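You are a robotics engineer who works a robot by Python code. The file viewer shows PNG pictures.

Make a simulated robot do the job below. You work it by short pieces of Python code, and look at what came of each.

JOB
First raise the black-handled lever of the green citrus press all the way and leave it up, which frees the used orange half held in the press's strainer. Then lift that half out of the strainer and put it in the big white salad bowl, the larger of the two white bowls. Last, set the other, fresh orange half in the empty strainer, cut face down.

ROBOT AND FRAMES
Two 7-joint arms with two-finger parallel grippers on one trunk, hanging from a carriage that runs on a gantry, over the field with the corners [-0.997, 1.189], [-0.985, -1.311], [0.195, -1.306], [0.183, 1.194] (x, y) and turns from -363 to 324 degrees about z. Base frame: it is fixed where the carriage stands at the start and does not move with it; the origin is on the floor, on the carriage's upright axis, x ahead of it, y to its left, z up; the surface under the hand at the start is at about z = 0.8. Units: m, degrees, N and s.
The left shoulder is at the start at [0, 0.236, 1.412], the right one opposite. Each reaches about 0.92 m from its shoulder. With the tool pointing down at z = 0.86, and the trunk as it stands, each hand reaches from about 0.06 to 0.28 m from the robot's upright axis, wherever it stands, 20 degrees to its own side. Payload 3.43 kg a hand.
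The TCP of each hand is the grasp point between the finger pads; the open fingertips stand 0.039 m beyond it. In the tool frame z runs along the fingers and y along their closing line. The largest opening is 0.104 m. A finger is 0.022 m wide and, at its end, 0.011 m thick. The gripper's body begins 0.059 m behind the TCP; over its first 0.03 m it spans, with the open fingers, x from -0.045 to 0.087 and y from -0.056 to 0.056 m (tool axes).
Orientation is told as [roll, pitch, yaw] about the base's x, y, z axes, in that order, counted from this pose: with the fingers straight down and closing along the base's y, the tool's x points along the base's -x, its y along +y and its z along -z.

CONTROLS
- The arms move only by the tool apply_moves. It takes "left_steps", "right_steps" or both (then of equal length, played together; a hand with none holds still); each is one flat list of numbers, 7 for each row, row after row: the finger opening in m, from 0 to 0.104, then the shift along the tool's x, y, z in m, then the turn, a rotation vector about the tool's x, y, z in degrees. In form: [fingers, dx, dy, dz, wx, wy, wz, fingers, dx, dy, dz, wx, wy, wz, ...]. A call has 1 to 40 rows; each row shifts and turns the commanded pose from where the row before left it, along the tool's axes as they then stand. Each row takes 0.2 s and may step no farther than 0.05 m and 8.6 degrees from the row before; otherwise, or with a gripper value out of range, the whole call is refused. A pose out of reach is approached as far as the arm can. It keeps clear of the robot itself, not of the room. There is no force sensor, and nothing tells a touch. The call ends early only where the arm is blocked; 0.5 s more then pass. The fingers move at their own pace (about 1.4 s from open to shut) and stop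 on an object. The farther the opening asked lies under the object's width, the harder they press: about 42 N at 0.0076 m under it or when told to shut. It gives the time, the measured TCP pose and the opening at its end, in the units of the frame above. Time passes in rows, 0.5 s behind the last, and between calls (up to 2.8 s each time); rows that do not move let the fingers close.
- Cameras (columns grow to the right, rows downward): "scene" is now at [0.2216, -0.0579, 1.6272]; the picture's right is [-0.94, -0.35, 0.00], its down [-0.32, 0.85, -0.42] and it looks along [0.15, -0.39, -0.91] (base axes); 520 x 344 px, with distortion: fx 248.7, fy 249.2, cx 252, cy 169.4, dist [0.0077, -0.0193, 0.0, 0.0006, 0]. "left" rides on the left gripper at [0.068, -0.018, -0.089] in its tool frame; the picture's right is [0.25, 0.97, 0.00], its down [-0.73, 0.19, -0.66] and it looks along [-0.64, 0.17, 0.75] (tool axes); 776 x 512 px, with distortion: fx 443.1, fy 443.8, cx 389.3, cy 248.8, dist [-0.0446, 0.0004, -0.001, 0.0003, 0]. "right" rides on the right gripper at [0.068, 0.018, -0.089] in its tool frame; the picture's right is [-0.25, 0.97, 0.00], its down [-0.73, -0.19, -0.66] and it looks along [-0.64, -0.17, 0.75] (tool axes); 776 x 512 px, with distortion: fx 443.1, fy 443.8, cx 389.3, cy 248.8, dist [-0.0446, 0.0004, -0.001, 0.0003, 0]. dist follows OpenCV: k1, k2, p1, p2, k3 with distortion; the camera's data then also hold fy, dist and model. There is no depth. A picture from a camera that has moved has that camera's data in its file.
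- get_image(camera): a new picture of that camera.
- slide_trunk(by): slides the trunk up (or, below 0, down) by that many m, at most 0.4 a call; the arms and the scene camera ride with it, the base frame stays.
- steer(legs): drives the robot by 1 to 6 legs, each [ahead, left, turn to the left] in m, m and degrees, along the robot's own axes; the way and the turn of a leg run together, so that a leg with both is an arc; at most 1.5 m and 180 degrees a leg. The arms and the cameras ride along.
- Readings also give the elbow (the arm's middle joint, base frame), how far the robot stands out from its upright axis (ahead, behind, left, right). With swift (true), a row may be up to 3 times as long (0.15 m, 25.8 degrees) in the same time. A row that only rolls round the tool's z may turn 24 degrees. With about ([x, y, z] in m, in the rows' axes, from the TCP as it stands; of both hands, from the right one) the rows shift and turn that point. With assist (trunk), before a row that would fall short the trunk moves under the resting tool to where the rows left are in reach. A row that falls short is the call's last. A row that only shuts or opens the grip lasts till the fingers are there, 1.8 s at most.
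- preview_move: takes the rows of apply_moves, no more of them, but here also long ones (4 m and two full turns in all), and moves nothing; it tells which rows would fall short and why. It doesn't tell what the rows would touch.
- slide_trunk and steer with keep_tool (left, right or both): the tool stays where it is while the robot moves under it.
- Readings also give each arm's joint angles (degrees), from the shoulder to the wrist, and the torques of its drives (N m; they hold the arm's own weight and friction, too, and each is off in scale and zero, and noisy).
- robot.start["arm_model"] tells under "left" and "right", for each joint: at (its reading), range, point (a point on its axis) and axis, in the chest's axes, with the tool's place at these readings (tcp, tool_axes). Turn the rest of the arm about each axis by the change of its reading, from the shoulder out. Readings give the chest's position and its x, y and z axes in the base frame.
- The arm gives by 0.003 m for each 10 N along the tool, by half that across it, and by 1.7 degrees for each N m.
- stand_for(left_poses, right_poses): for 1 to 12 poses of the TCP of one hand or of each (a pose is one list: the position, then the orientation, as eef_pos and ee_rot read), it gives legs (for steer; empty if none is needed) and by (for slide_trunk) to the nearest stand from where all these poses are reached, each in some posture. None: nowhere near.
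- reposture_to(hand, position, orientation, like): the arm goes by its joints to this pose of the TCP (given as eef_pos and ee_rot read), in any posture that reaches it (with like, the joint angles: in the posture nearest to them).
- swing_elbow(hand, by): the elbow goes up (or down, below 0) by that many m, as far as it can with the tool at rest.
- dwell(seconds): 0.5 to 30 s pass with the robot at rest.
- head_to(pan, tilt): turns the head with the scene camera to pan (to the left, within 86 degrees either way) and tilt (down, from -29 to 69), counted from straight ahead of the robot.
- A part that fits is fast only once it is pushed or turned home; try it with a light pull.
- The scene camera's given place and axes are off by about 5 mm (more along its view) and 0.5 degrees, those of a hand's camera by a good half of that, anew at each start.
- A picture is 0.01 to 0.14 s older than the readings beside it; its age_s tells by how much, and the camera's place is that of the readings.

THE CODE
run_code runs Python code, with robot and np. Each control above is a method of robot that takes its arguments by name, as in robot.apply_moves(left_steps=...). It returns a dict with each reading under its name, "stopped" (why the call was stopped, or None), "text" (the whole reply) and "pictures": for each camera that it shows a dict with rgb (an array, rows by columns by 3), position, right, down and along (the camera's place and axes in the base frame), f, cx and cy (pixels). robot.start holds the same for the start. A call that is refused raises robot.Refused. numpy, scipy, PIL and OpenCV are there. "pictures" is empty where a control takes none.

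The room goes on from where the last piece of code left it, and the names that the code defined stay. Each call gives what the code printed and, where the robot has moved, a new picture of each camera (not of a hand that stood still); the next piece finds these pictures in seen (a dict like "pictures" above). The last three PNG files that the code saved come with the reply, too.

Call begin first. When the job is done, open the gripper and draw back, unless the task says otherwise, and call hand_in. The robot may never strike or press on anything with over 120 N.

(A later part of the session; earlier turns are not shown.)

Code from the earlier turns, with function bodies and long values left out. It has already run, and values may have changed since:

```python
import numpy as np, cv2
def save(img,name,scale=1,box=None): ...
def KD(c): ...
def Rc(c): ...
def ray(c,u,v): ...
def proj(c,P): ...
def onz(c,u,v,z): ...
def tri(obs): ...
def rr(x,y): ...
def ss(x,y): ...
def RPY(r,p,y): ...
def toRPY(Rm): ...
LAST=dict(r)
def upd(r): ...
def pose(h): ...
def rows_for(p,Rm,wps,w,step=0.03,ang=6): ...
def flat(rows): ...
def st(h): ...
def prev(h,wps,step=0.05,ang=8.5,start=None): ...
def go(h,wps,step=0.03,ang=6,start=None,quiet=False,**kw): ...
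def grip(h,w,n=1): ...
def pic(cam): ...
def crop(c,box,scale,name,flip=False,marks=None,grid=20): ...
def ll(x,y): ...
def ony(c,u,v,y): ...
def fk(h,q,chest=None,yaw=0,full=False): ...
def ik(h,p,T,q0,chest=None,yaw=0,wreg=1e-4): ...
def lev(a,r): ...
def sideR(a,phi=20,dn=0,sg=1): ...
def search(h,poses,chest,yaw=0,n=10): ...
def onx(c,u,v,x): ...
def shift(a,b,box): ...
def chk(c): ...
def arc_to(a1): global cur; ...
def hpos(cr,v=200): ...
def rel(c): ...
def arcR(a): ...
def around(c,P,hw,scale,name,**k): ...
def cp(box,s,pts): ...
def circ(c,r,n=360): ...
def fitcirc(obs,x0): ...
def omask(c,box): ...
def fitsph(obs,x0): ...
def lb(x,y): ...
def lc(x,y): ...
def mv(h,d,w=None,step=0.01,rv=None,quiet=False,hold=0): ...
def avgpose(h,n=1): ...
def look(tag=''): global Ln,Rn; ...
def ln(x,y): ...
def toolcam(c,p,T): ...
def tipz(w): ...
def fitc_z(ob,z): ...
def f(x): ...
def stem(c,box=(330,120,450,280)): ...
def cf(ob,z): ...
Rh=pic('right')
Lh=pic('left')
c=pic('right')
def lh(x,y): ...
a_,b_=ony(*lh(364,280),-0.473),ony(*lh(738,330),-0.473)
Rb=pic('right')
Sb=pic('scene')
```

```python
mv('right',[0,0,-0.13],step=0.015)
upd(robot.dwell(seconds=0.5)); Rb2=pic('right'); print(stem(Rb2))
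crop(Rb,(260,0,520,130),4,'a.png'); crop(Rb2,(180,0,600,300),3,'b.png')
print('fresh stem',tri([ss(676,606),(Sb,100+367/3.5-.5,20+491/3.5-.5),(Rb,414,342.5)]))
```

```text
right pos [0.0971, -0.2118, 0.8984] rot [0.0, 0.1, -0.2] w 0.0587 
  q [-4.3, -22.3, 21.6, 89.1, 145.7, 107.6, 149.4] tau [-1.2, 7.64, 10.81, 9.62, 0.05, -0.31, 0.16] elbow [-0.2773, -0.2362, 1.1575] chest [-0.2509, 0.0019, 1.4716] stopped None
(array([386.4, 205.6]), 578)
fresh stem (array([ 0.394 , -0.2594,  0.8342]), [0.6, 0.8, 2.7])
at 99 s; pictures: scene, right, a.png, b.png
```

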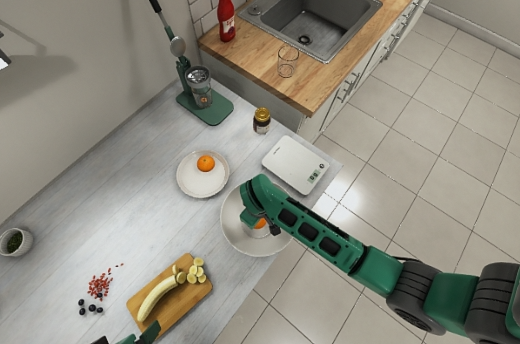

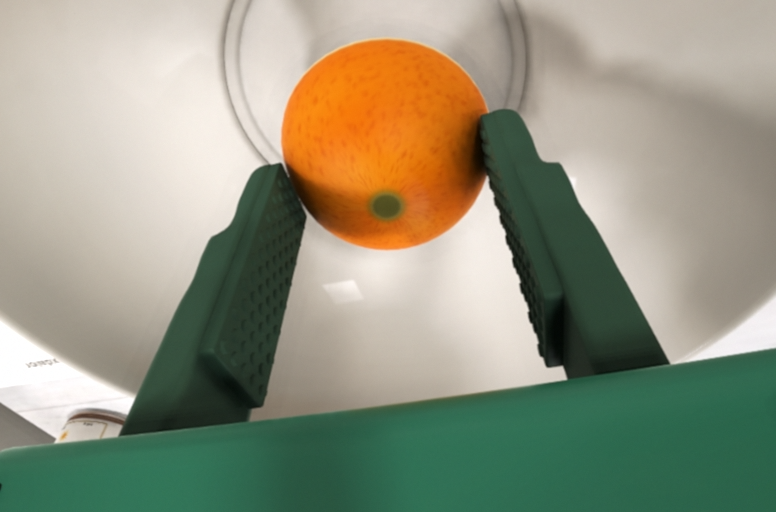

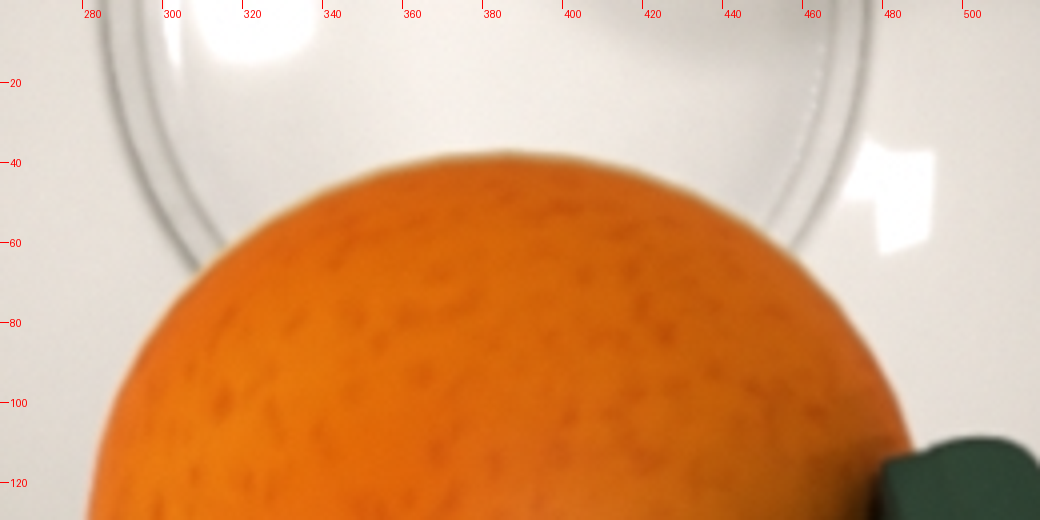

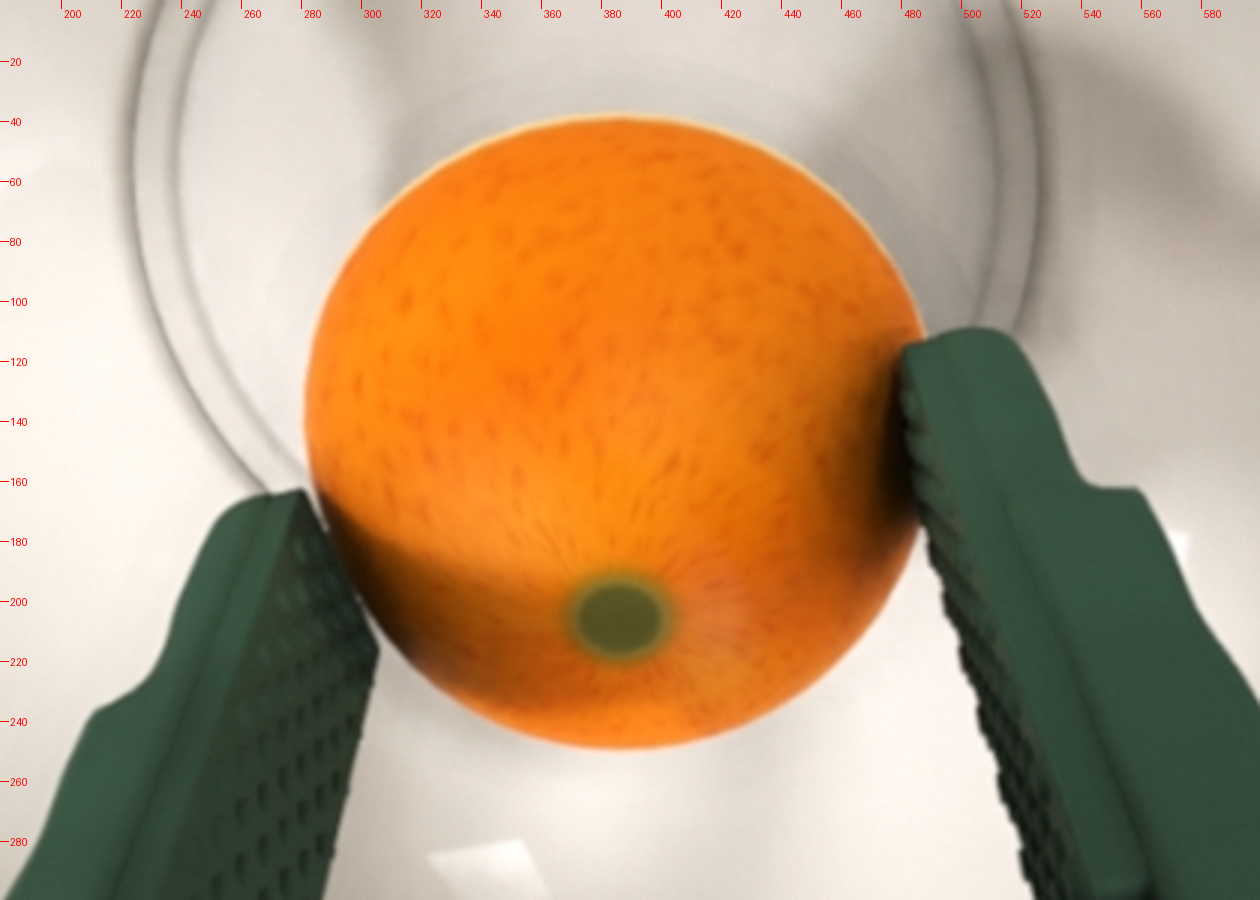

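```python
ob=[(Rb,cp((260,0),4,[(103,10),(128,140),(195,265),(866,20),(850,140),(795,245)]),0),(Rb,cp((260,0),4,[(140,10),(165,140),(222,240),(832,20),(812,130)]),1),
    (Rb2,cp((180,0),3,[(163,3),(131,170),(170,350),(265,488),(1005,3),(1041,180),(1018,320)]),0),(Rb2,cp((180,0),3,[(210,3),(174,170),(215,350),(295,465),(960,5),(998,180),(978,310)]),1)]
x,res=fitcirc(ob,[0.094,-0.21,0.81,0.06,0.055]);print(x,res)
```

```text
[ 0.0888 -0.2148  0.8145  0.0589  0.0531] [-0.3 -0.7 -0.9  1.3  1.9  0.8 -0.3 -0.8 -1.5  1.7  1.1 -0.   0.6  0.9  0.7 -1.5 -1.3 -1.3  1.   1.   0.5  0.1 -0.3 -1.  -1.4]
at 99 s; pictures: none, as the robot has not moved
```

```python
def tq(h='right',n=4):
    t=[]
    for i in range(n):
        r=robot.get_image(camera=h)
        if h+'_joint torques' in r: t.append(r[h+'_joint torques'])
    return np.mean(t,0) if t else np.array(LAST[h+'_joint torques'])
p,T=pose('right')
mv('right',[0.090-p[0],-0.2135-p[1],0.866-p[2]],step=0.008)
t0=tq();print(t0)
for i in range(8):
    mv('right',[0,0,-0.0025],quiet=True); t=tq(); d=t-t0
    print(LAST['right_eef_pos'],LAST['right_width'],d[1:4].round(2),stem(pic('right')))
    if d[1:4].sum()<-2.0: break
```

```text
right pos [0.0875, -0.2141, 0.8676] rot [0.1, 0.1, -0.2] w 0.0587 
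  q [-3.9, -21.5, 18.8, 86.6, 148.7, 101.3, 152.0] tau [-0.69, 7.72, 10.64, 9.8, -0.1, -0.31, 0.1] elbow [-0.2811, -0.2362, 1.156] chest [-0.2508, 0.0019, 1.4716] stopped None
[-0.69  7.72 10.64  9.8  -0.1  -0.31  0.1 ]
[0.0882, -0.2156, 0.865] 0.0587 [ 0.77 -0.27 -0.7 ] (array([386.4, 205.7]), 587)
[0.0857, -0.2122, 0.8619] 0.0587 [ 0.94 -0.45 -0.54] (array([386.4, 205.5]), 588)
[0.0871, -0.2143, 0.859] 0.0587 [ 0.62 -0.09 -0.53] (array([386.3, 206. ]), 587)
[0.0878, -0.2136, 0.8578] 0.0587 [ 0.36 -0.05 -0.66] (array([386.5, 206.3]), 571)
[0.0872, -0.2129, 0.8558] 0.0587 [-0.08 -0.51 -0.6 ] (array([386.3, 205.8]), 581)
[0.0885, -0.2128, 0.855] 0.0587 [ 0.1  -1.49 -1.78] (array([386.3, 206.5]), 588)
at 104 s; pictures: scene, right
```

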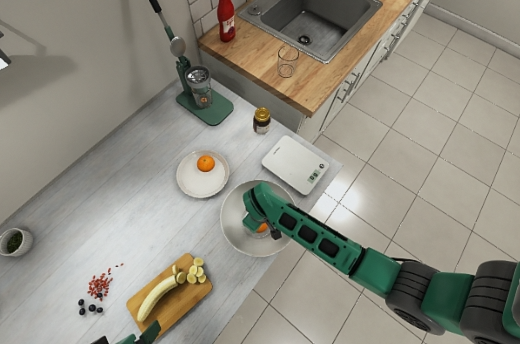

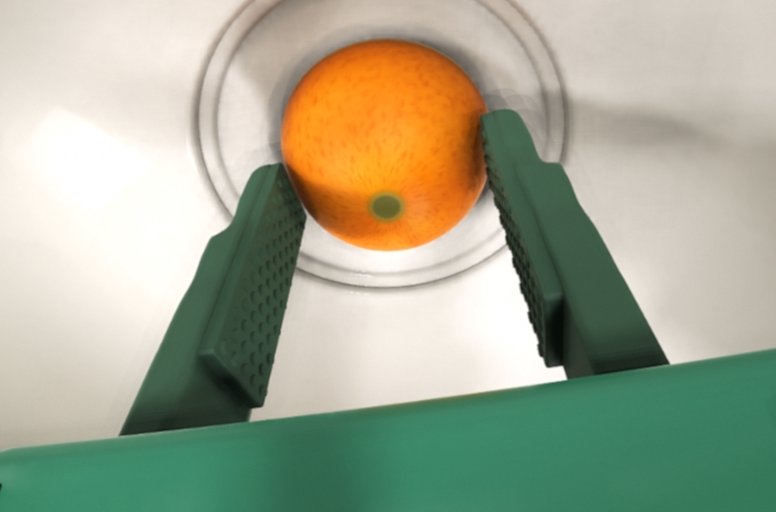

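```python
mv('right',[0,0,0.001],quiet=True)
grip('right',0.08,4)
c=pic('right');print(stem(c))
mv('right',[0,0,0.05],step=0.01)
Ru=pic('right'); save(Ru['rgb'],'a.png')
mv('right',[0,0,0.12],step=0.025)
```

```text
right pos [0.0876, -0.2123, 0.8534] rot [0.1, 0.1, -0.2] w 0.0799 
  q [-4.2, -20.3, 17.6, 84.6, 150.0, 98.5, 153.4] tau [-0.77, 7.88, 10.31, 9.33, -0.05, -0.31, 0.11] elbow [-0.2762, -0.2396, 1.1558] chest [-0.2509, 0.0019, 1.4716] stopped None
(array([385.4, 208.1]), 437)
right pos [0.086, -0.2118, 0.9026] rot [0.1, 0.1, -0.1] w 0.0799 
  q [-4.3, -24.4, 22.0, 91.4, 145.5, 108.2, 149.1] tau [-1.18, 7.43, 10.73, 8.9, -0.2, -0.18, 0.1] elbow [-0.2876, -0.2364, 1.1627] chest [-0.2509, 0.0019, 1.4716] stopped None
right pos [0.0868, -0.214, 1.0225] rot [0.1, 0.1, -0.2] w 0.0799 
  q [-4.1, -30.2, 34.3, 101.3, 130.9, 133.4, 134.2] tau [-1.17, 7.69, 11.36, 8.94, -0.21, -0.21, 0.11] elbow [-0.2865, -0.2372, 1.1732] chest [-0.2509, 0.0019, 1.4716] stopped None
at 109 s; pictures: scene, right, a.png
```

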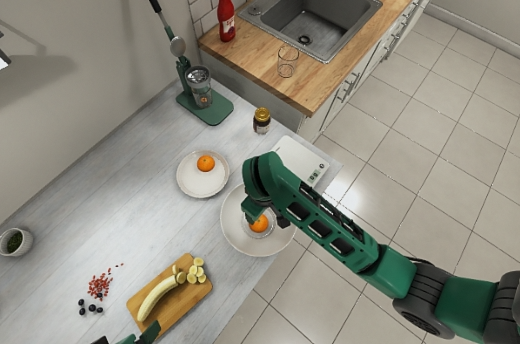

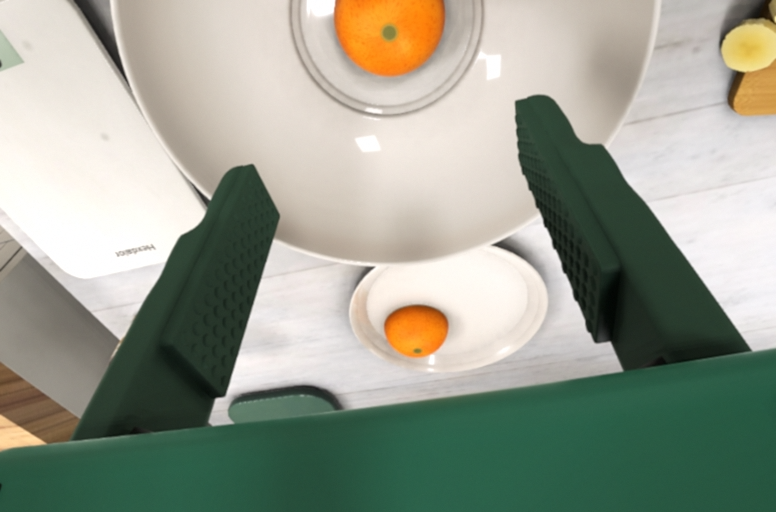

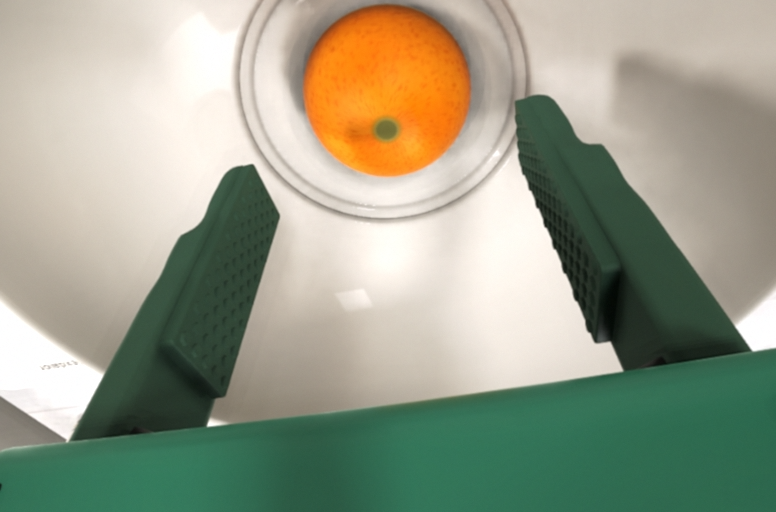

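```python
upd(robot.steer(legs=[[0.30,0,0]])); st('right'); st('left')
upd(robot.head_to(pan=-50,tilt=60))
go('right',[([0.36,-0.259,0.96],RPY(0,0,0),0.085)],step=0.02)
upd(robot.dwell(seconds=0.5)); F1=pic('right')
go('right',[([0.394,-0.259,0.90],RPY(0,0,0))],step=0.015)
upd(robot.dwell(seconds=0.5)); F2=pic('right')
prev('left',[([0.42,0.02,1.0],RPY(0,-30,-70)),([0.40,-0.02,0.90],RPY(0,-42,-80))])
save(F1['rgb'],'a.png')
```

```text
right pos [0.3785, -0.2149, 1.0232] rot [0.0, 0.1, 0.2] w 0.0799 
  q [-4.0, -30.2, 34.4, 101.2, 130.7, 133.6, 134.1] tau [-1.0, 7.16, 11.22, 9.43, -0.07, -0.32, 0.15] elbow [0.0054, -0.2387, 1.1751] chest [0.0399, -0.0025, 1.4723] stopped None
left pos [0.3894, 0.1942, 1.1206] rot [0.0, -9.6, -20.0] w 0.1042 
  q [-4.9, -34.9, 42.6, 111.2, 57.3, -141.0, 41.0] tau [-0.17, 8.11, 10.49, 9.43, 0.12, -0.02, -0.12] elbow [0.0075, 0.2398, 1.1855] chest [0.0399, -0.0025, 1.4723] stopped None
right pos [0.36, -0.2586, 0.9597] rot [0.0, 0.1, 0.2] w 0.0851 
  q [3.5, -31.0, 27.1, 100.5, 139.7, 119.1, 135.5] tau [-1.03, 6.0, 10.58, 9.36, -0.18, -0.3, 0.11] elbow [-0.0187, -0.2335, 1.1694] chest [0.0403, -0.0025, 1.4723] stopped None
right pos [0.3936, -0.2577, 0.8986] rot [0.4, -0.2, -0.3] w 0.0851 
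  q [3.4, -21.2, 21.0, 88.9, 146.1, 107.5, 142.2] tau [-0.98, 7.64, 10.74, 9.47, -0.02, -0.41, 0.18] elbow [0.0175, -0.2364, 1.1628] chest [0.0402, -0.0025, 1.4723] stopped None
10 rows: every row is in reach
at 117 s; pictures: scene, right, left, a.png
```

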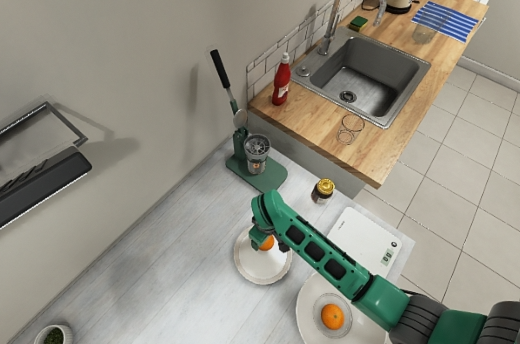

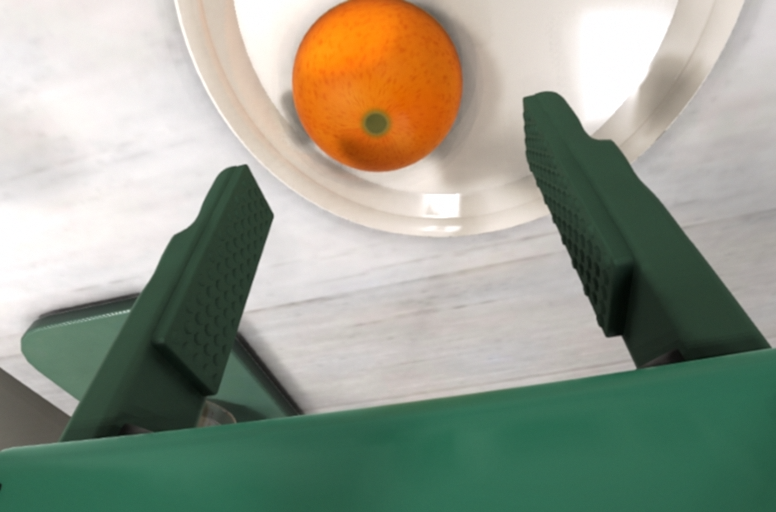

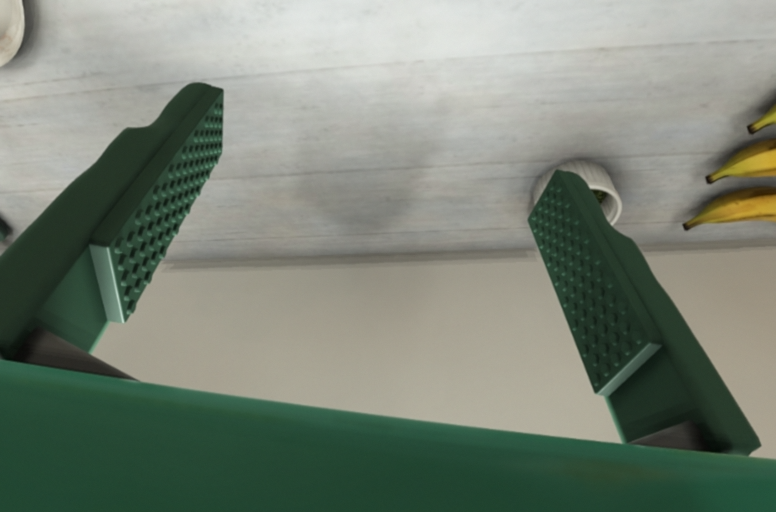

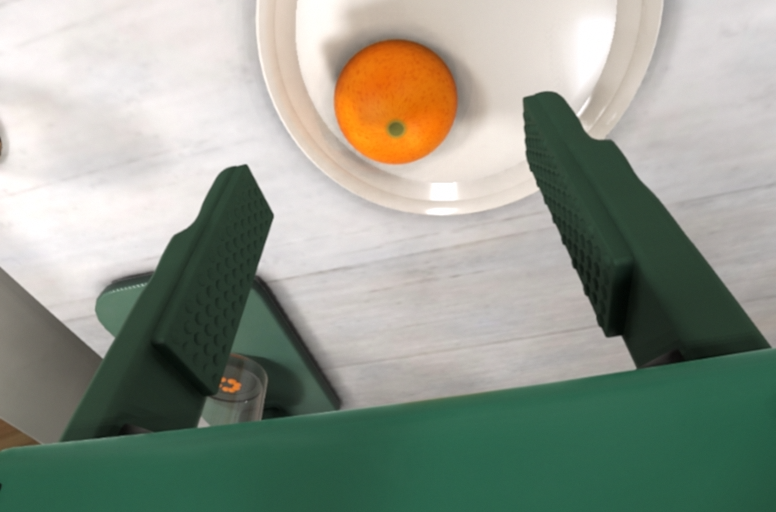

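```python
go('left',[([0.42,0.02,1.0],RPY(0,-30,-70)),([0.40,-0.03,0.885],RPY(0,-42,-80))])
upd(robot.dwell(seconds=0.5)); FL=pic('left')
s1=stem(F1,(360,100,430,150));s2=stem(F2,(340,100,410,150));print(s1,s2)
print('stem',tri([(F1,*s1[0]),(F2,*s2[0])]))
c1=omask(F1,(320,20,470,180));c2=omask(F2,(280,0,480,180));cu=omask(Ru,(290,0,480,190))
print(fitsph([(F1,c1[c1[:,1]>100]),(F2,c2[c2[:,1]>85])],[0.394,-0.259,0.81,0.035]))
print('widths',np.ptp(c2[:,0]),np.ptp(cu[:,0]),stem(Ru,(360,100,420,150)))
ob=[(F1,[(256,10),(280,113),(350,191),(445,215),(520,203),(640,86),(663,10)],0),(F2,[(175,3),(205,88),(300,196),(445,236),(545,217),(690,101),(744,3)],0)]
print(fitcirc(ob,[0.376,-0.22,0.82,0.1]))
b=around(FL,[0.394,-0.259,0.83],150,3.5,'l.png');print(b)
```

```text
left pos [0.3997, -0.0317, 0.8846] rot [0.2, -42.2, -80.2] w 0.1042 
  q [-20.2, -13.2, 9.6, 82.8, 61.1, -72.4, -53.8] tau [-0.14, 10.73, 10.0, 10.08, 0.63, 0.21, -0.06] elbow [0.0335, 0.2405, 1.1501] chest [0.0403, -0.0026, 1.4723] stopped None
(array([395.7, 128.6]), 174) (array([375.7, 122.9]), 391)
stem (array([ 0.3912, -0.2624,  0.8347]), [0.2, 0.3])
(array([ 0.3889, -0.2618,  0.8051,  0.0345]), np.float64(0.1699209231618008))
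widths 169.0 167.0 (array([386. , 129.2]), 375)
(array([ 0.3699, -0.2241,  0.8146,  0.1017]), array([ 0.3, -1.1, -0.2, -0.8,  2.2, -0. , -0. ,  0.4,  0.4,  0.5, -1. ,  0.2, -0.6, -0.3]))
(140, 38, 440, 338)
at 120 s; pictures: scene, left, l.png
```

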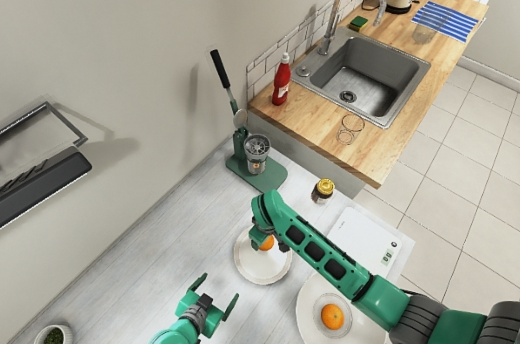

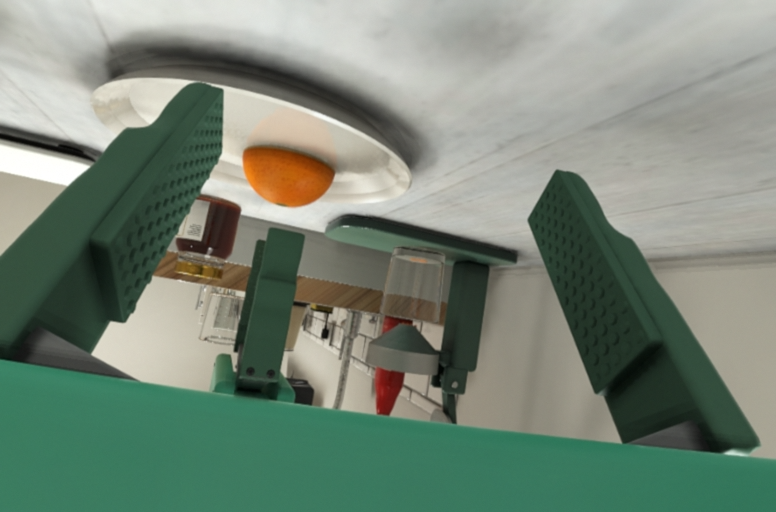

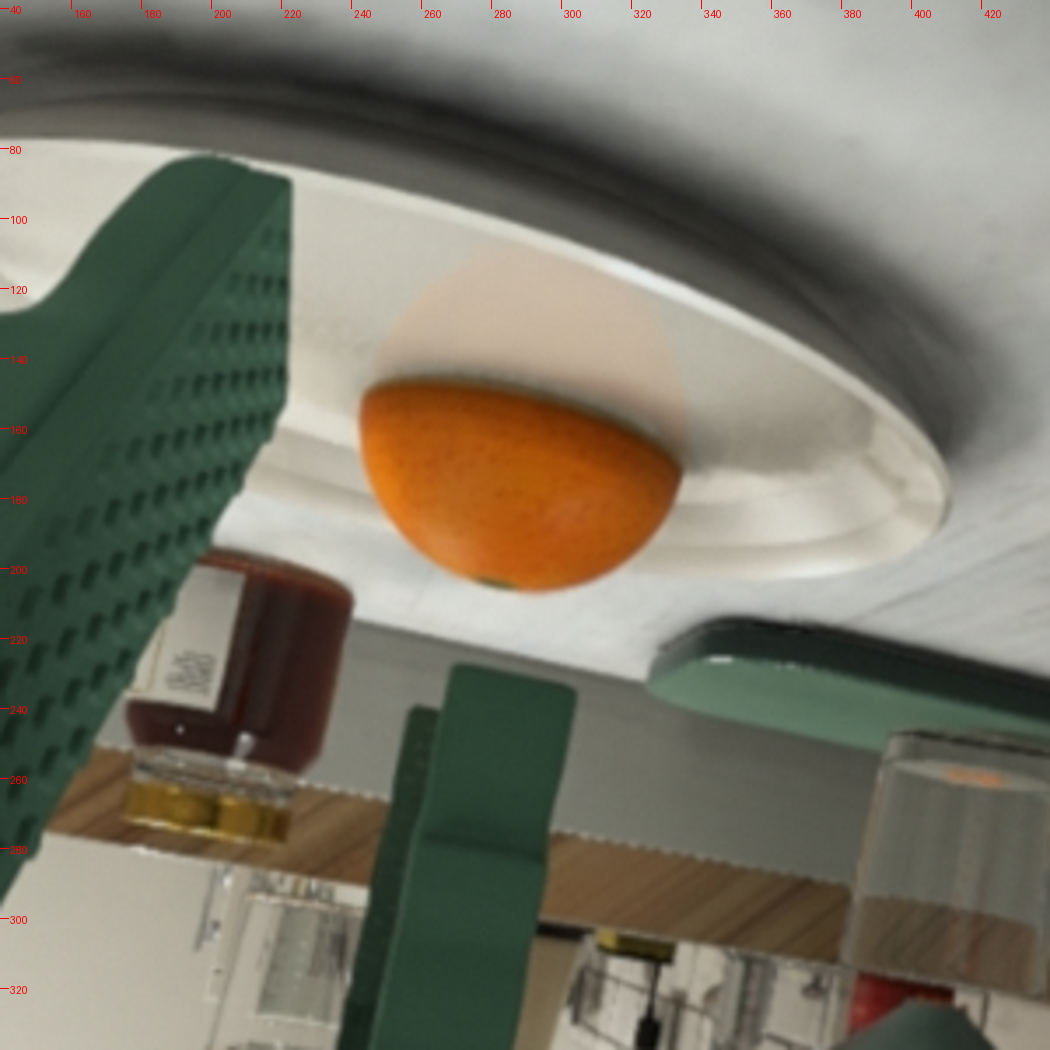

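```python
p,T=pose('right')
def fl(x,y): return (FL,*cp((140,38),3.5,[(x,y)])[0])
print('tcp',p,'tip z',p[2]-tipz(0.085))
for n,(q,y) in dict(tipnear=((515,674),p[1]+0.047),tipfar=((425,708),p[1]-0.043),top=((500,587),-0.261),L=((363,398),-0.261),R=((684,468),-0.261),front=((530,391),-0.261+0.034),plateR=((950,490),-0.224),platefar=((700,574),-0.324)).items():
    print(n,ony(*fl(*q),y))
print(tri([(F1,*s1[0]),(F2,*s2[0]),fl(497,583)]))
```

```text
tcp [ 0.3935 -0.2576  0.8988] tip z 0.863315
tipnear [ 0.3918 -0.2106  0.8681]
tipfar [ 0.3828 -0.3006  0.8686]
top [ 0.3905 -0.261   0.8438]
L [ 0.355  -0.261   0.8113]
R [ 0.4247 -0.261   0.8079]
front [ 0.3855 -0.227   0.8109]
plateR [ 0.4744 -0.224   0.8081]
platefar [ 0.4464 -0.324   0.8164]
(array([ 0.3885, -0.2615,  0.8424]), [1.8, 1.7, 2.0])
at 120 s; pictures: none, as the robot has not moved
```

```python
go('right',[([0.390,-0.2605,0.875],RPY(0,0,0),0.074),([0.390,-0.2605,0.858],RPY(0,0,0))],step=0.008)
upd(robot.dwell(seconds=0.5)); F3=pic('right'); FL3=pic('left'); print(stem(F3))
TC=toolcam(F3,*pose('right')); c3=omask(F3,(270,0,500,260))
print(fitsph([(F1,c1[c1[:,1]>100]),(F2,c2[c2[:,1]>85]),(F3,c3[(c3[:,1]>130)])],[0.394,-0.259,0.81,0.035]))
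TCb=toolcam(Rb2,np.array([0.0971,-0.2118,0.8984]),RPY(0,0.1,-0.2))
print('stem now/tool',onz(TC,*stem(F3)[0],LAST['right_eef_pos'][2]-0.839+0.002),'used',onz(TCb,386.4,205.6,0.0126))
crop(FL3,(200,110,400,290),5,'l.png',flip=True,grid=0)
```

```text
right pos [0.3878, -0.2628, 0.8599] rot [-0.3, 0.0, 0.2] w 0.0738 
  q [3.6, -19.1, 17.6, 84.5, 149.0, 99.8, 145.0] tau [-1.09, 8.45, 10.24, 8.71, 0.02, -0.39, 0.16] elbow [0.0193, -0.2371, 1.1593] chest [0.0402, -0.0026, 1.4723] stopped None
(array([390.9, 193. ]), 528)
(array([ 0.3857, -0.2608,  0.8147,  0.0327]), np.float64(1.0769369775060624))
stem now/tool [-0.0048 -0.0002  0.023 ] used [ 0.001  -0.0012  0.0126]
at 123 s; pictures: scene, right, l.png
```

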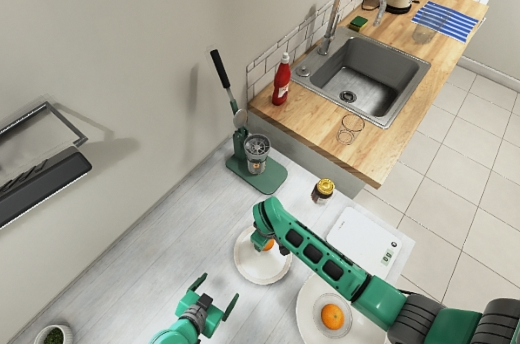

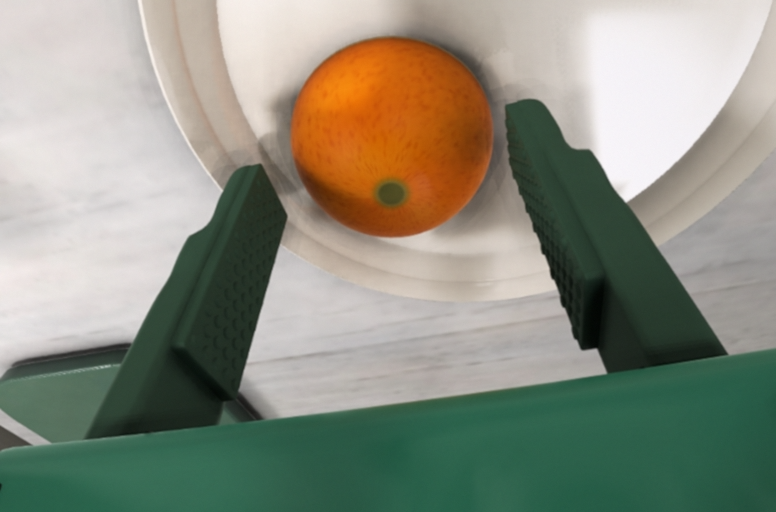

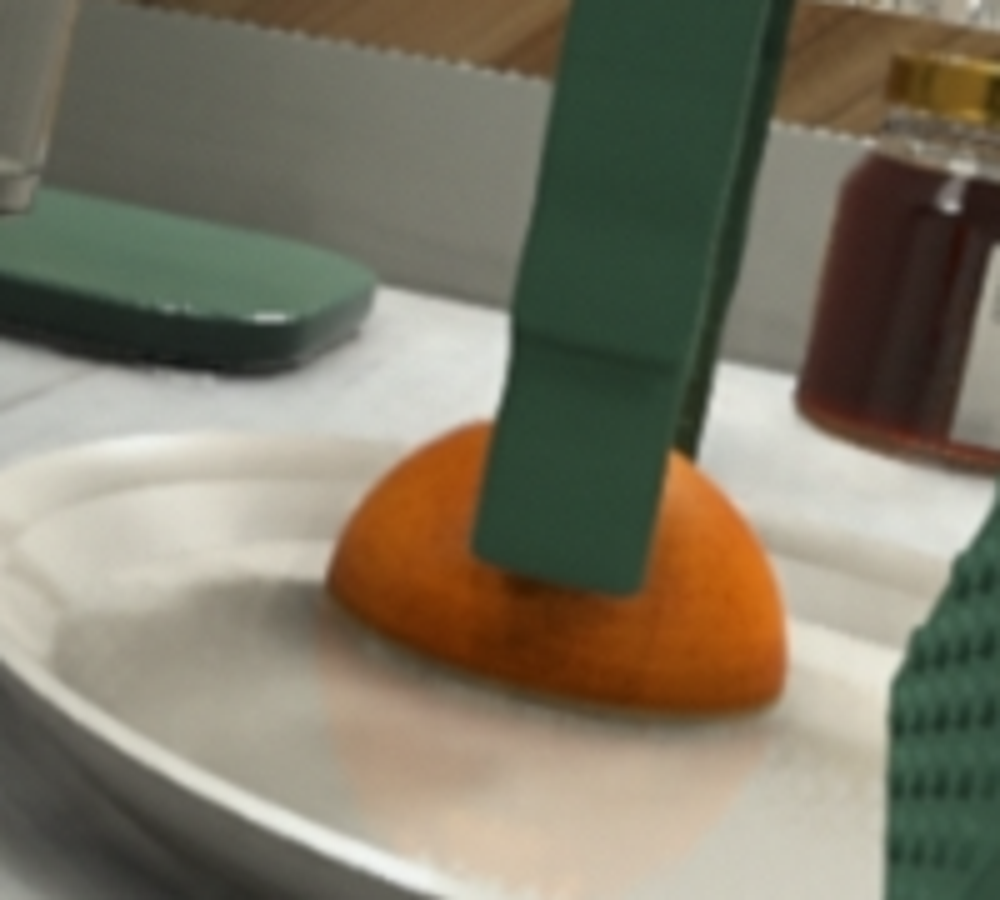

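```python
p,T=pose('right')
def f3(x,y): return (FL3,400-x/5-.5,290-y/5-.5)
print(p,'tip',ony(*f3(557,583),p[1]+0.044),'L',ony(*f3(328,590),-0.261),'R',ony(*f3(785,690),-0.261),'front',ony(*f3(535,695),-0.227))
mv('right',[0.002,0.0015,-0.007],step=0.004)
F4=pic('right');print(stem(F4))
save(F4['rgb'],'a.png');crop(pic('left'),(200,110,400,290),5,'l.png',flip=True,grid=0)
```

```text
[ 0.3879 -0.2626  0.86  ] tip [ 0.3862 -0.2186  0.8297] L [ 0.424  -0.261   0.8083] R [ 0.3547 -0.261   0.8117] front [ 0.3868 -0.227   0.8115]
right pos [0.3915, -0.2597, 0.8502] rot [-0.3, 0.0, 0.2] w 0.0738 
  q [3.2, -17.9, 16.8, 83.1, 149.6, 98.4, 146.1] tau [-0.43, 8.46, 10.38, 9.19, 0.01, -0.4, 0.15] elbow [0.0241, -0.2384, 1.1559] chest [0.0403, -0.0026, 1.4723] stopped None
(array([381. , 201.6]), 585)
at 124 s; pictures: scene, right, a.png, l.png
```

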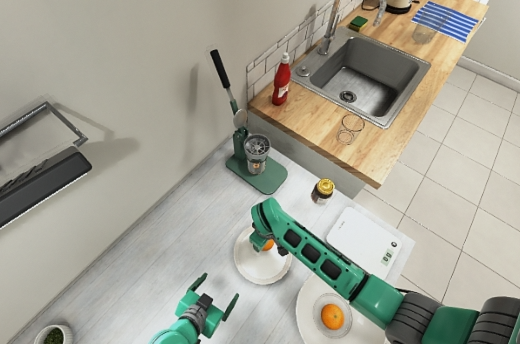

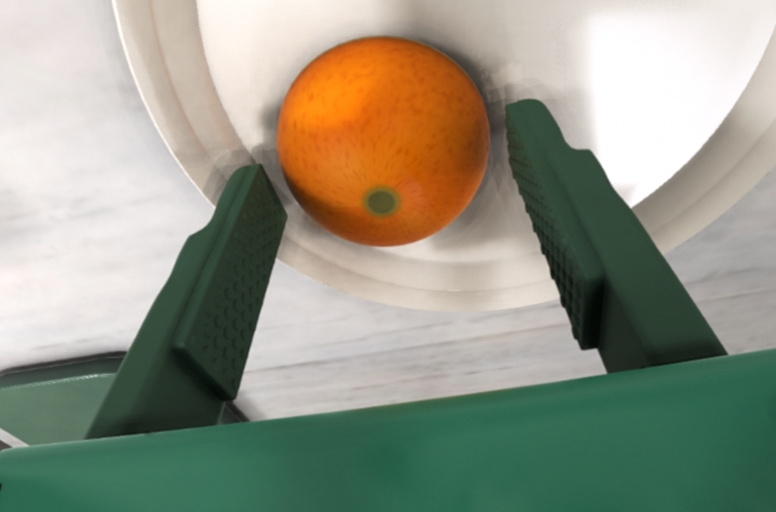

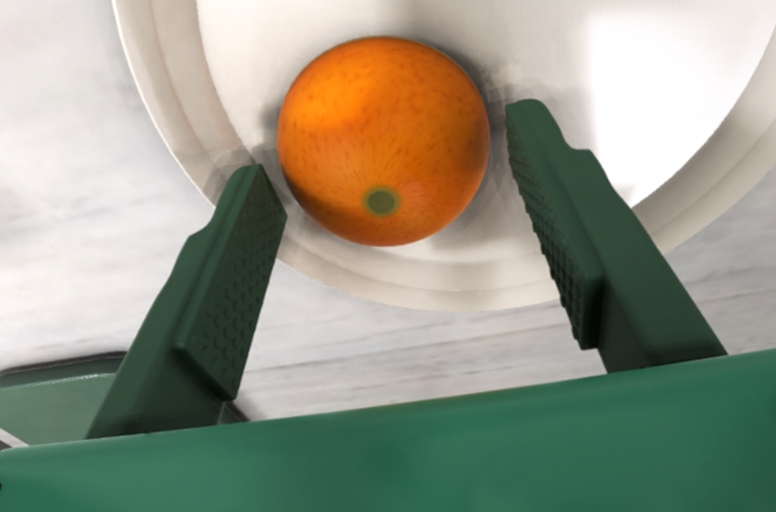

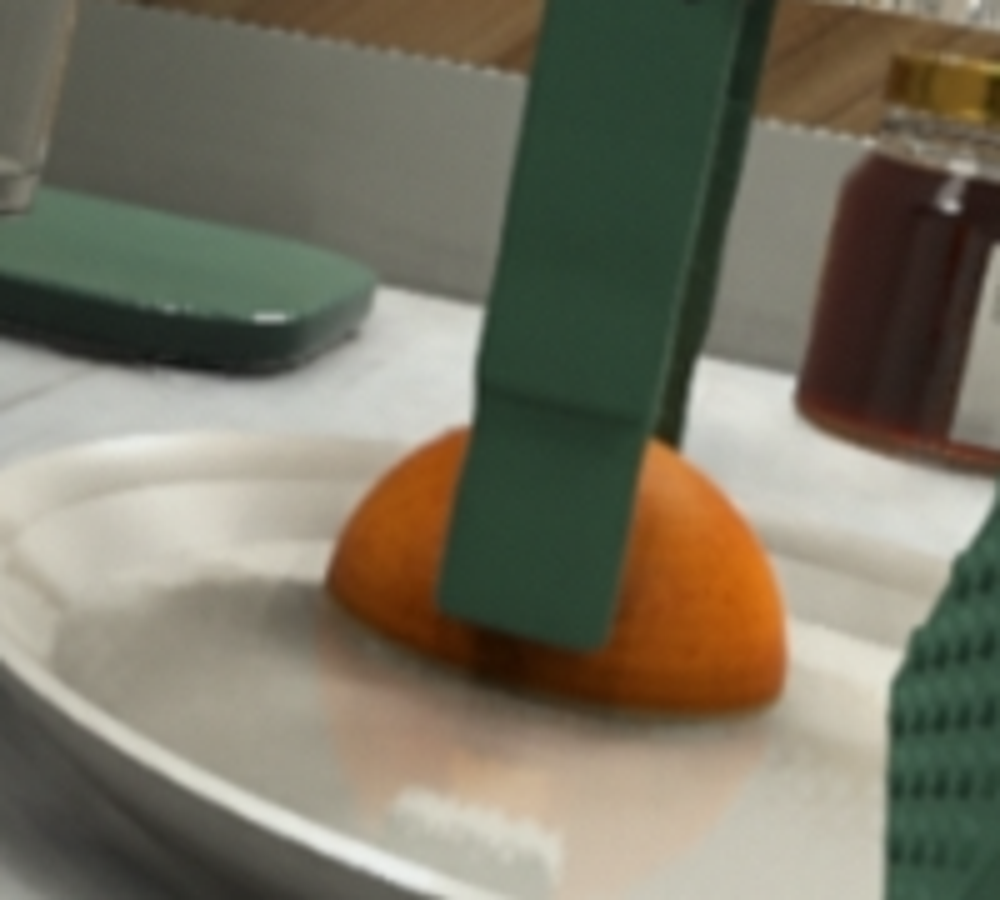

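```python
mv('right',[-0.0005,-0.001,0.0015],quiet=True)
grip('right',0.058,6); print(stem(pic('right')))
mv('right',[0,0,0.02],step=0.004)
for i in range(2):
    upd(robot.dwell(seconds=1.5)); c=pic('right'); print(stem(c),LAST['right_width'])
FL5=pic('left');crop(FL5,(200,110,400,290),5,'l.png',flip=True,grid=0)
```

```text
right pos [0.3894, -0.2615, 0.8533] rot [-0.3, -0.1, 0.2] w 0.0579 
  q [3.5, -18.1, 17.0, 83.3, 149.5, 98.6, 145.7] tau [-0.5, 8.1, 10.12, 8.97, -0.08, -0.28, 0.07] elbow [0.0236, -0.2348, 1.1547] chest [0.0403, -0.0025, 1.4723] stopped None
(array([384.6, 198.7]), 567)
right pos [0.39, -0.2628, 0.8742] rot [-0.3, -0.1, 0.2] w 0.0579 
  q [3.5, -19.8, 18.8, 86.2, 147.7, 102.7, 143.9] tau [-0.56, 8.9, 10.9, 8.74, -0.15, -0.18, 0.07] elbow [0.0186, -0.2363, 1.157] chest [0.0403, -0.0025, 1.4723] stopped None
(array([384.8, 159.8]), 465) 0.0579
(array([384.8, 159.8]), 459) 0.0579
at 131 s; pictures: scene, right, l.png
```

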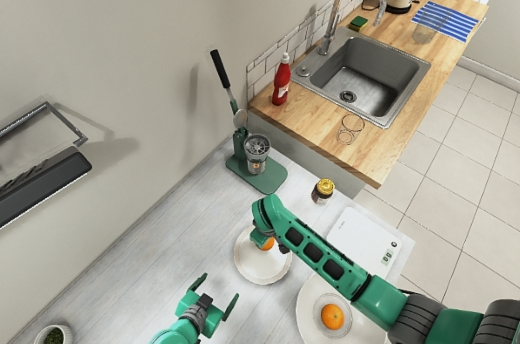

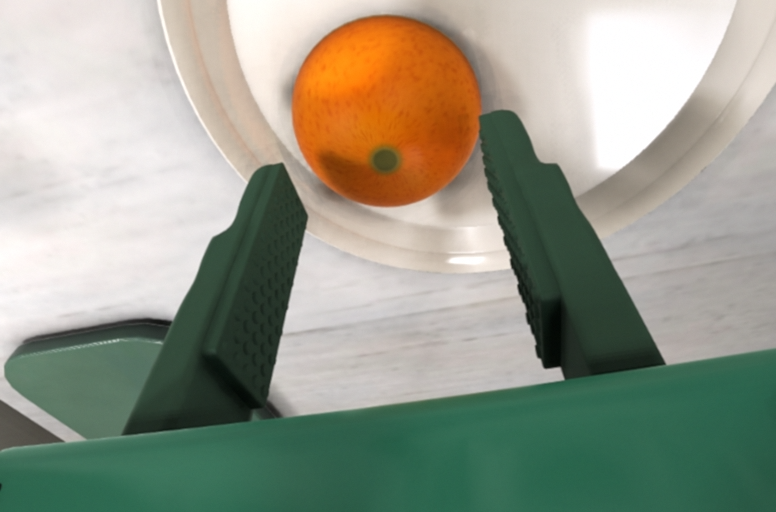

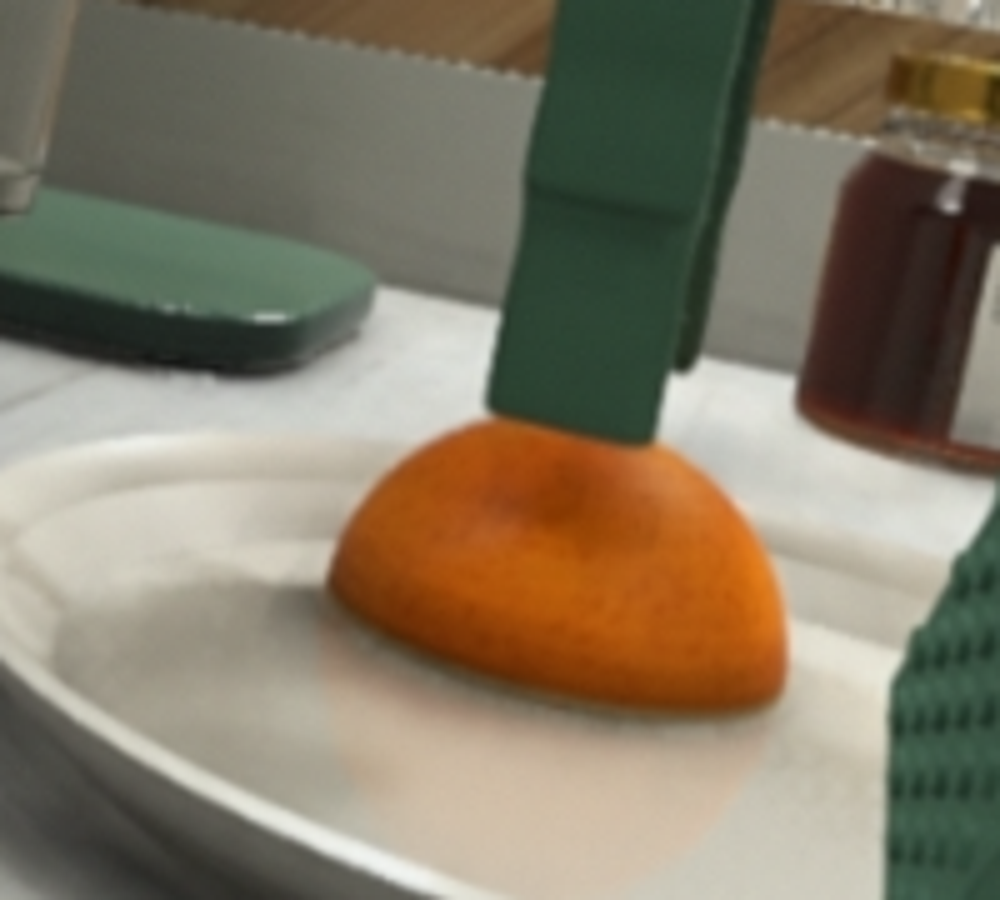

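```python
grip('right',0.072,3)
mv('right',[0,0,-0.0232],step=0.005)
print(stem(pic('right')))
grip('right',0.056,6); print(stem(pic('right')))
mv('right',[0,0,0.012],step=0.003)
for i in range(2):
    upd(robot.dwell(seconds=1.5)); c=pic('right'); print(stem(c),LAST['right_width'])
FL5=pic('left');crop(FL5,(200,110,400,290),5,'l.png',flip=True,grid=0)
```

```text
right pos [0.3902, -0.2627, 0.8743] rot [-0.3, -0.1, 0.2] w 0.072 
  q [3.5, -19.8, 18.9, 86.2, 147.7, 102.7, 143.9] tau [-0.82, 8.29, 10.58, 9.19, -0.08, -0.35, 0.11] elbow [0.0186, -0.2363, 1.157] chest [0.0403, -0.0025, 1.4723] stopped None
right pos [0.3915, -0.2621, 0.8506] rot [-0.3, 0.0, 0.2] w 0.072 
  q [3.4, -17.7, 16.7, 82.8, 149.8, 98.1, 146.0] tau [-0.71, 8.24, 10.51, 8.86, -0.01, -0.38, 0.09] elbow [0.0264, -0.2394, 1.1535] chest [0.0403, -0.0025, 1.4723] stopped None
(array([382. , 204.9]), 596)
right pos [0.3916, -0.2624, 0.8501] rot [-0.3, 0.0, 0.2] w 0.0581 
  q [3.5, -17.7, 16.7, 82.8, 149.7, 98.2, 145.9] tau [-0.65, 8.52, 10.58, 9.33, -0.1, -0.4, 0.09] elbow [0.0264, -0.2394, 1.1535] chest [0.0403, -0.0025, 1.4723] stopped None
(array([384. , 207.4]), 587)
right pos [0.3908, -0.2607, 0.863] rot [-0.3, 0.0, 0.2] w 0.0575 
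  q [3.4, -18.9, 17.8, 84.7, 148.7, 100.6, 145.0] tau [-0.89, 8.82, 10.94, 9.4, -0.19, -0.21, 0.05] elbow [0.0213, -0.2367, 1.1578] chest [0.0403, -0.0025, 1.4723] stopped None
(array([384.1, 207.5]), 608) 0.0575
(array([384.1, 207.4]), 606) 0.0575
at 140 s; pictures: scene, right, l.png
```

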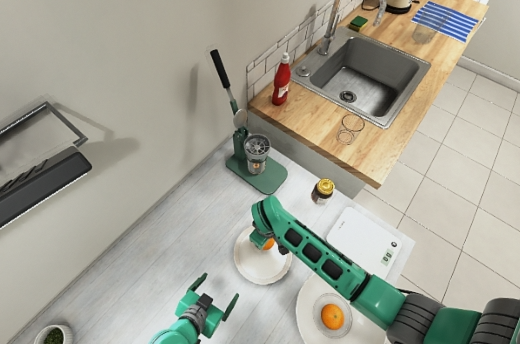

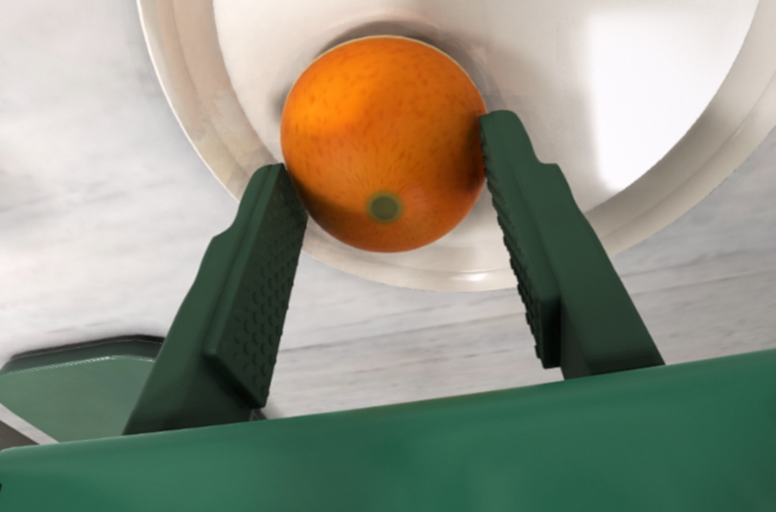

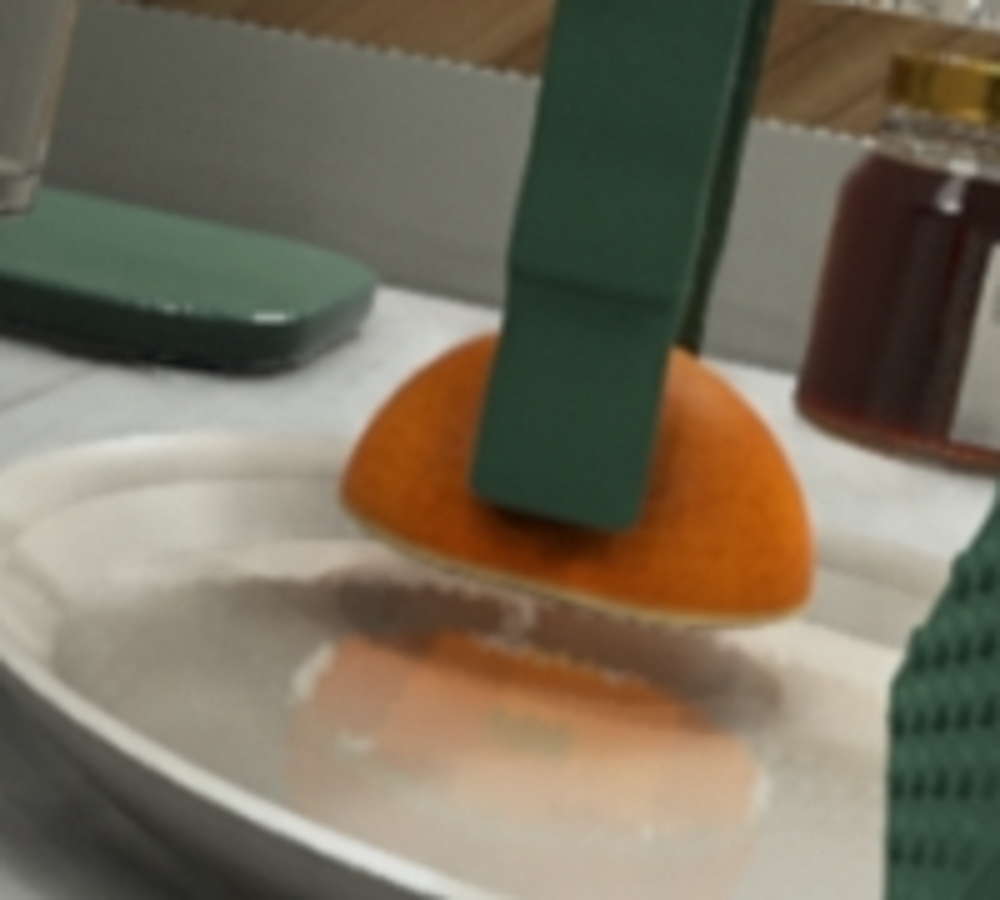

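```python
mv('right',[0,0,0.195],step=0.015); print(stem(pic('right')))
go('left',[([0.50,-0.03,0.96],RPY(0,-50,-80))])
upd(robot.steer(legs=[[0.06,0,0]])); st('right')
go('right',[([0.52,-0.44,1.06],RPY(0,0,0)),([0.55,-0.4735,1.06],RPY(0,0,0))],step=0.015); print(stem(pic('right')))
go('left',[([0.59,-0.24,0.94],RPY(0,-50,-80))])
go('right',[([0.6,-0.4735,1.04],RPY(0,0,0))],step=0.008)
upd(robot.dwell(seconds=0.5)); look(); print(stem(Rn))
```

```text
right pos [0.3907, -0.264, 1.0566] rot [-0.3, -0.1, 0.2] w 0.0575 
  q [3.7, -29.3, 38.9, 100.3, 124.3, 141.9, 120.2] tau [-0.1, 8.04, 12.19, 9.17, -0.19, -0.31, 0.09] elbow [0.024, -0.2368, 1.1766] chest [0.0402, -0.0025, 1.4723] stopped None
(array([383.7, 207.3]), 595)
left pos [0.5003, -0.0316, 0.9606] rot [-0.2, -49.8, -79.9] w 0.1042 
  q [-13.2, -0.5, 12.3, 74.7, 72.1, -82.9, -53.1] tau [-0.07, 18.1, 11.65, 10.39, 0.81, 0.44, -0.16] elbow [0.1064, 0.2203, 1.1626] chest [0.0401, -0.0025, 1.4723] stopped None
right pos [0.4489, -0.2651, 1.0571] rot [-0.3, 0.0, 0.2] w 0.0575 
  q [3.7, -29.2, 38.9, 100.3, 124.3, 141.9, 120.2] tau [-0.54, 8.57, 12.12, 9.59, -0.11, -0.33, 0.1] elbow [0.0818, -0.2382, 1.179] chest [0.0996, -0.0006, 1.4729] stopped None
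right pos [0.5477, -0.4722, 1.059] rot [-0.2, 0.0, 0.2] w 0.0575 
  q [27.0, 3.2, 33.7, 69.4, 129.4, 134.9, 102.0] tau [-1.17, 16.4, 14.95, 9.74, -0.03, -0.39, 0.12] elbow [0.2177, -0.3009, 1.2023] chest [0.0995, -0.0005, 1.4729] stopped None
(array([384.5, 206.8]), 597)
left pos [0.5899, -0.2384, 0.9373] rot [0.0, -49.8, -79.9] w 0.1042 
  q [-33.6, 32.0, 1.2, 40.1, 64.0, -53.8, -58.7] tau [-0.02, 29.26, 13.82, 10.04, 0.61, 0.22, -0.06] elbow [0.2699, 0.1188, 1.2206] chest [0.0995, -0.0003, 1.4729] stopped None
right pos [0.6006, -0.4736, 1.0402] rot [0.2, -0.1, 0.0] w 0.0575 
  q [24.8, 15.7, 25.7, 59.6, 135.8, 125.8, 110.4] tau [-1.47, 19.03, 15.29, 9.83, 0.0, -0.34, 0.16] elbow [0.2571, -0.3145, 1.2181] chest [0.0996, -0.0006, 1.4729] stopped None
(array([383.8, 207.6]), 599)
at 154 s; pictures: scene, right, left, r.png, l.png
```

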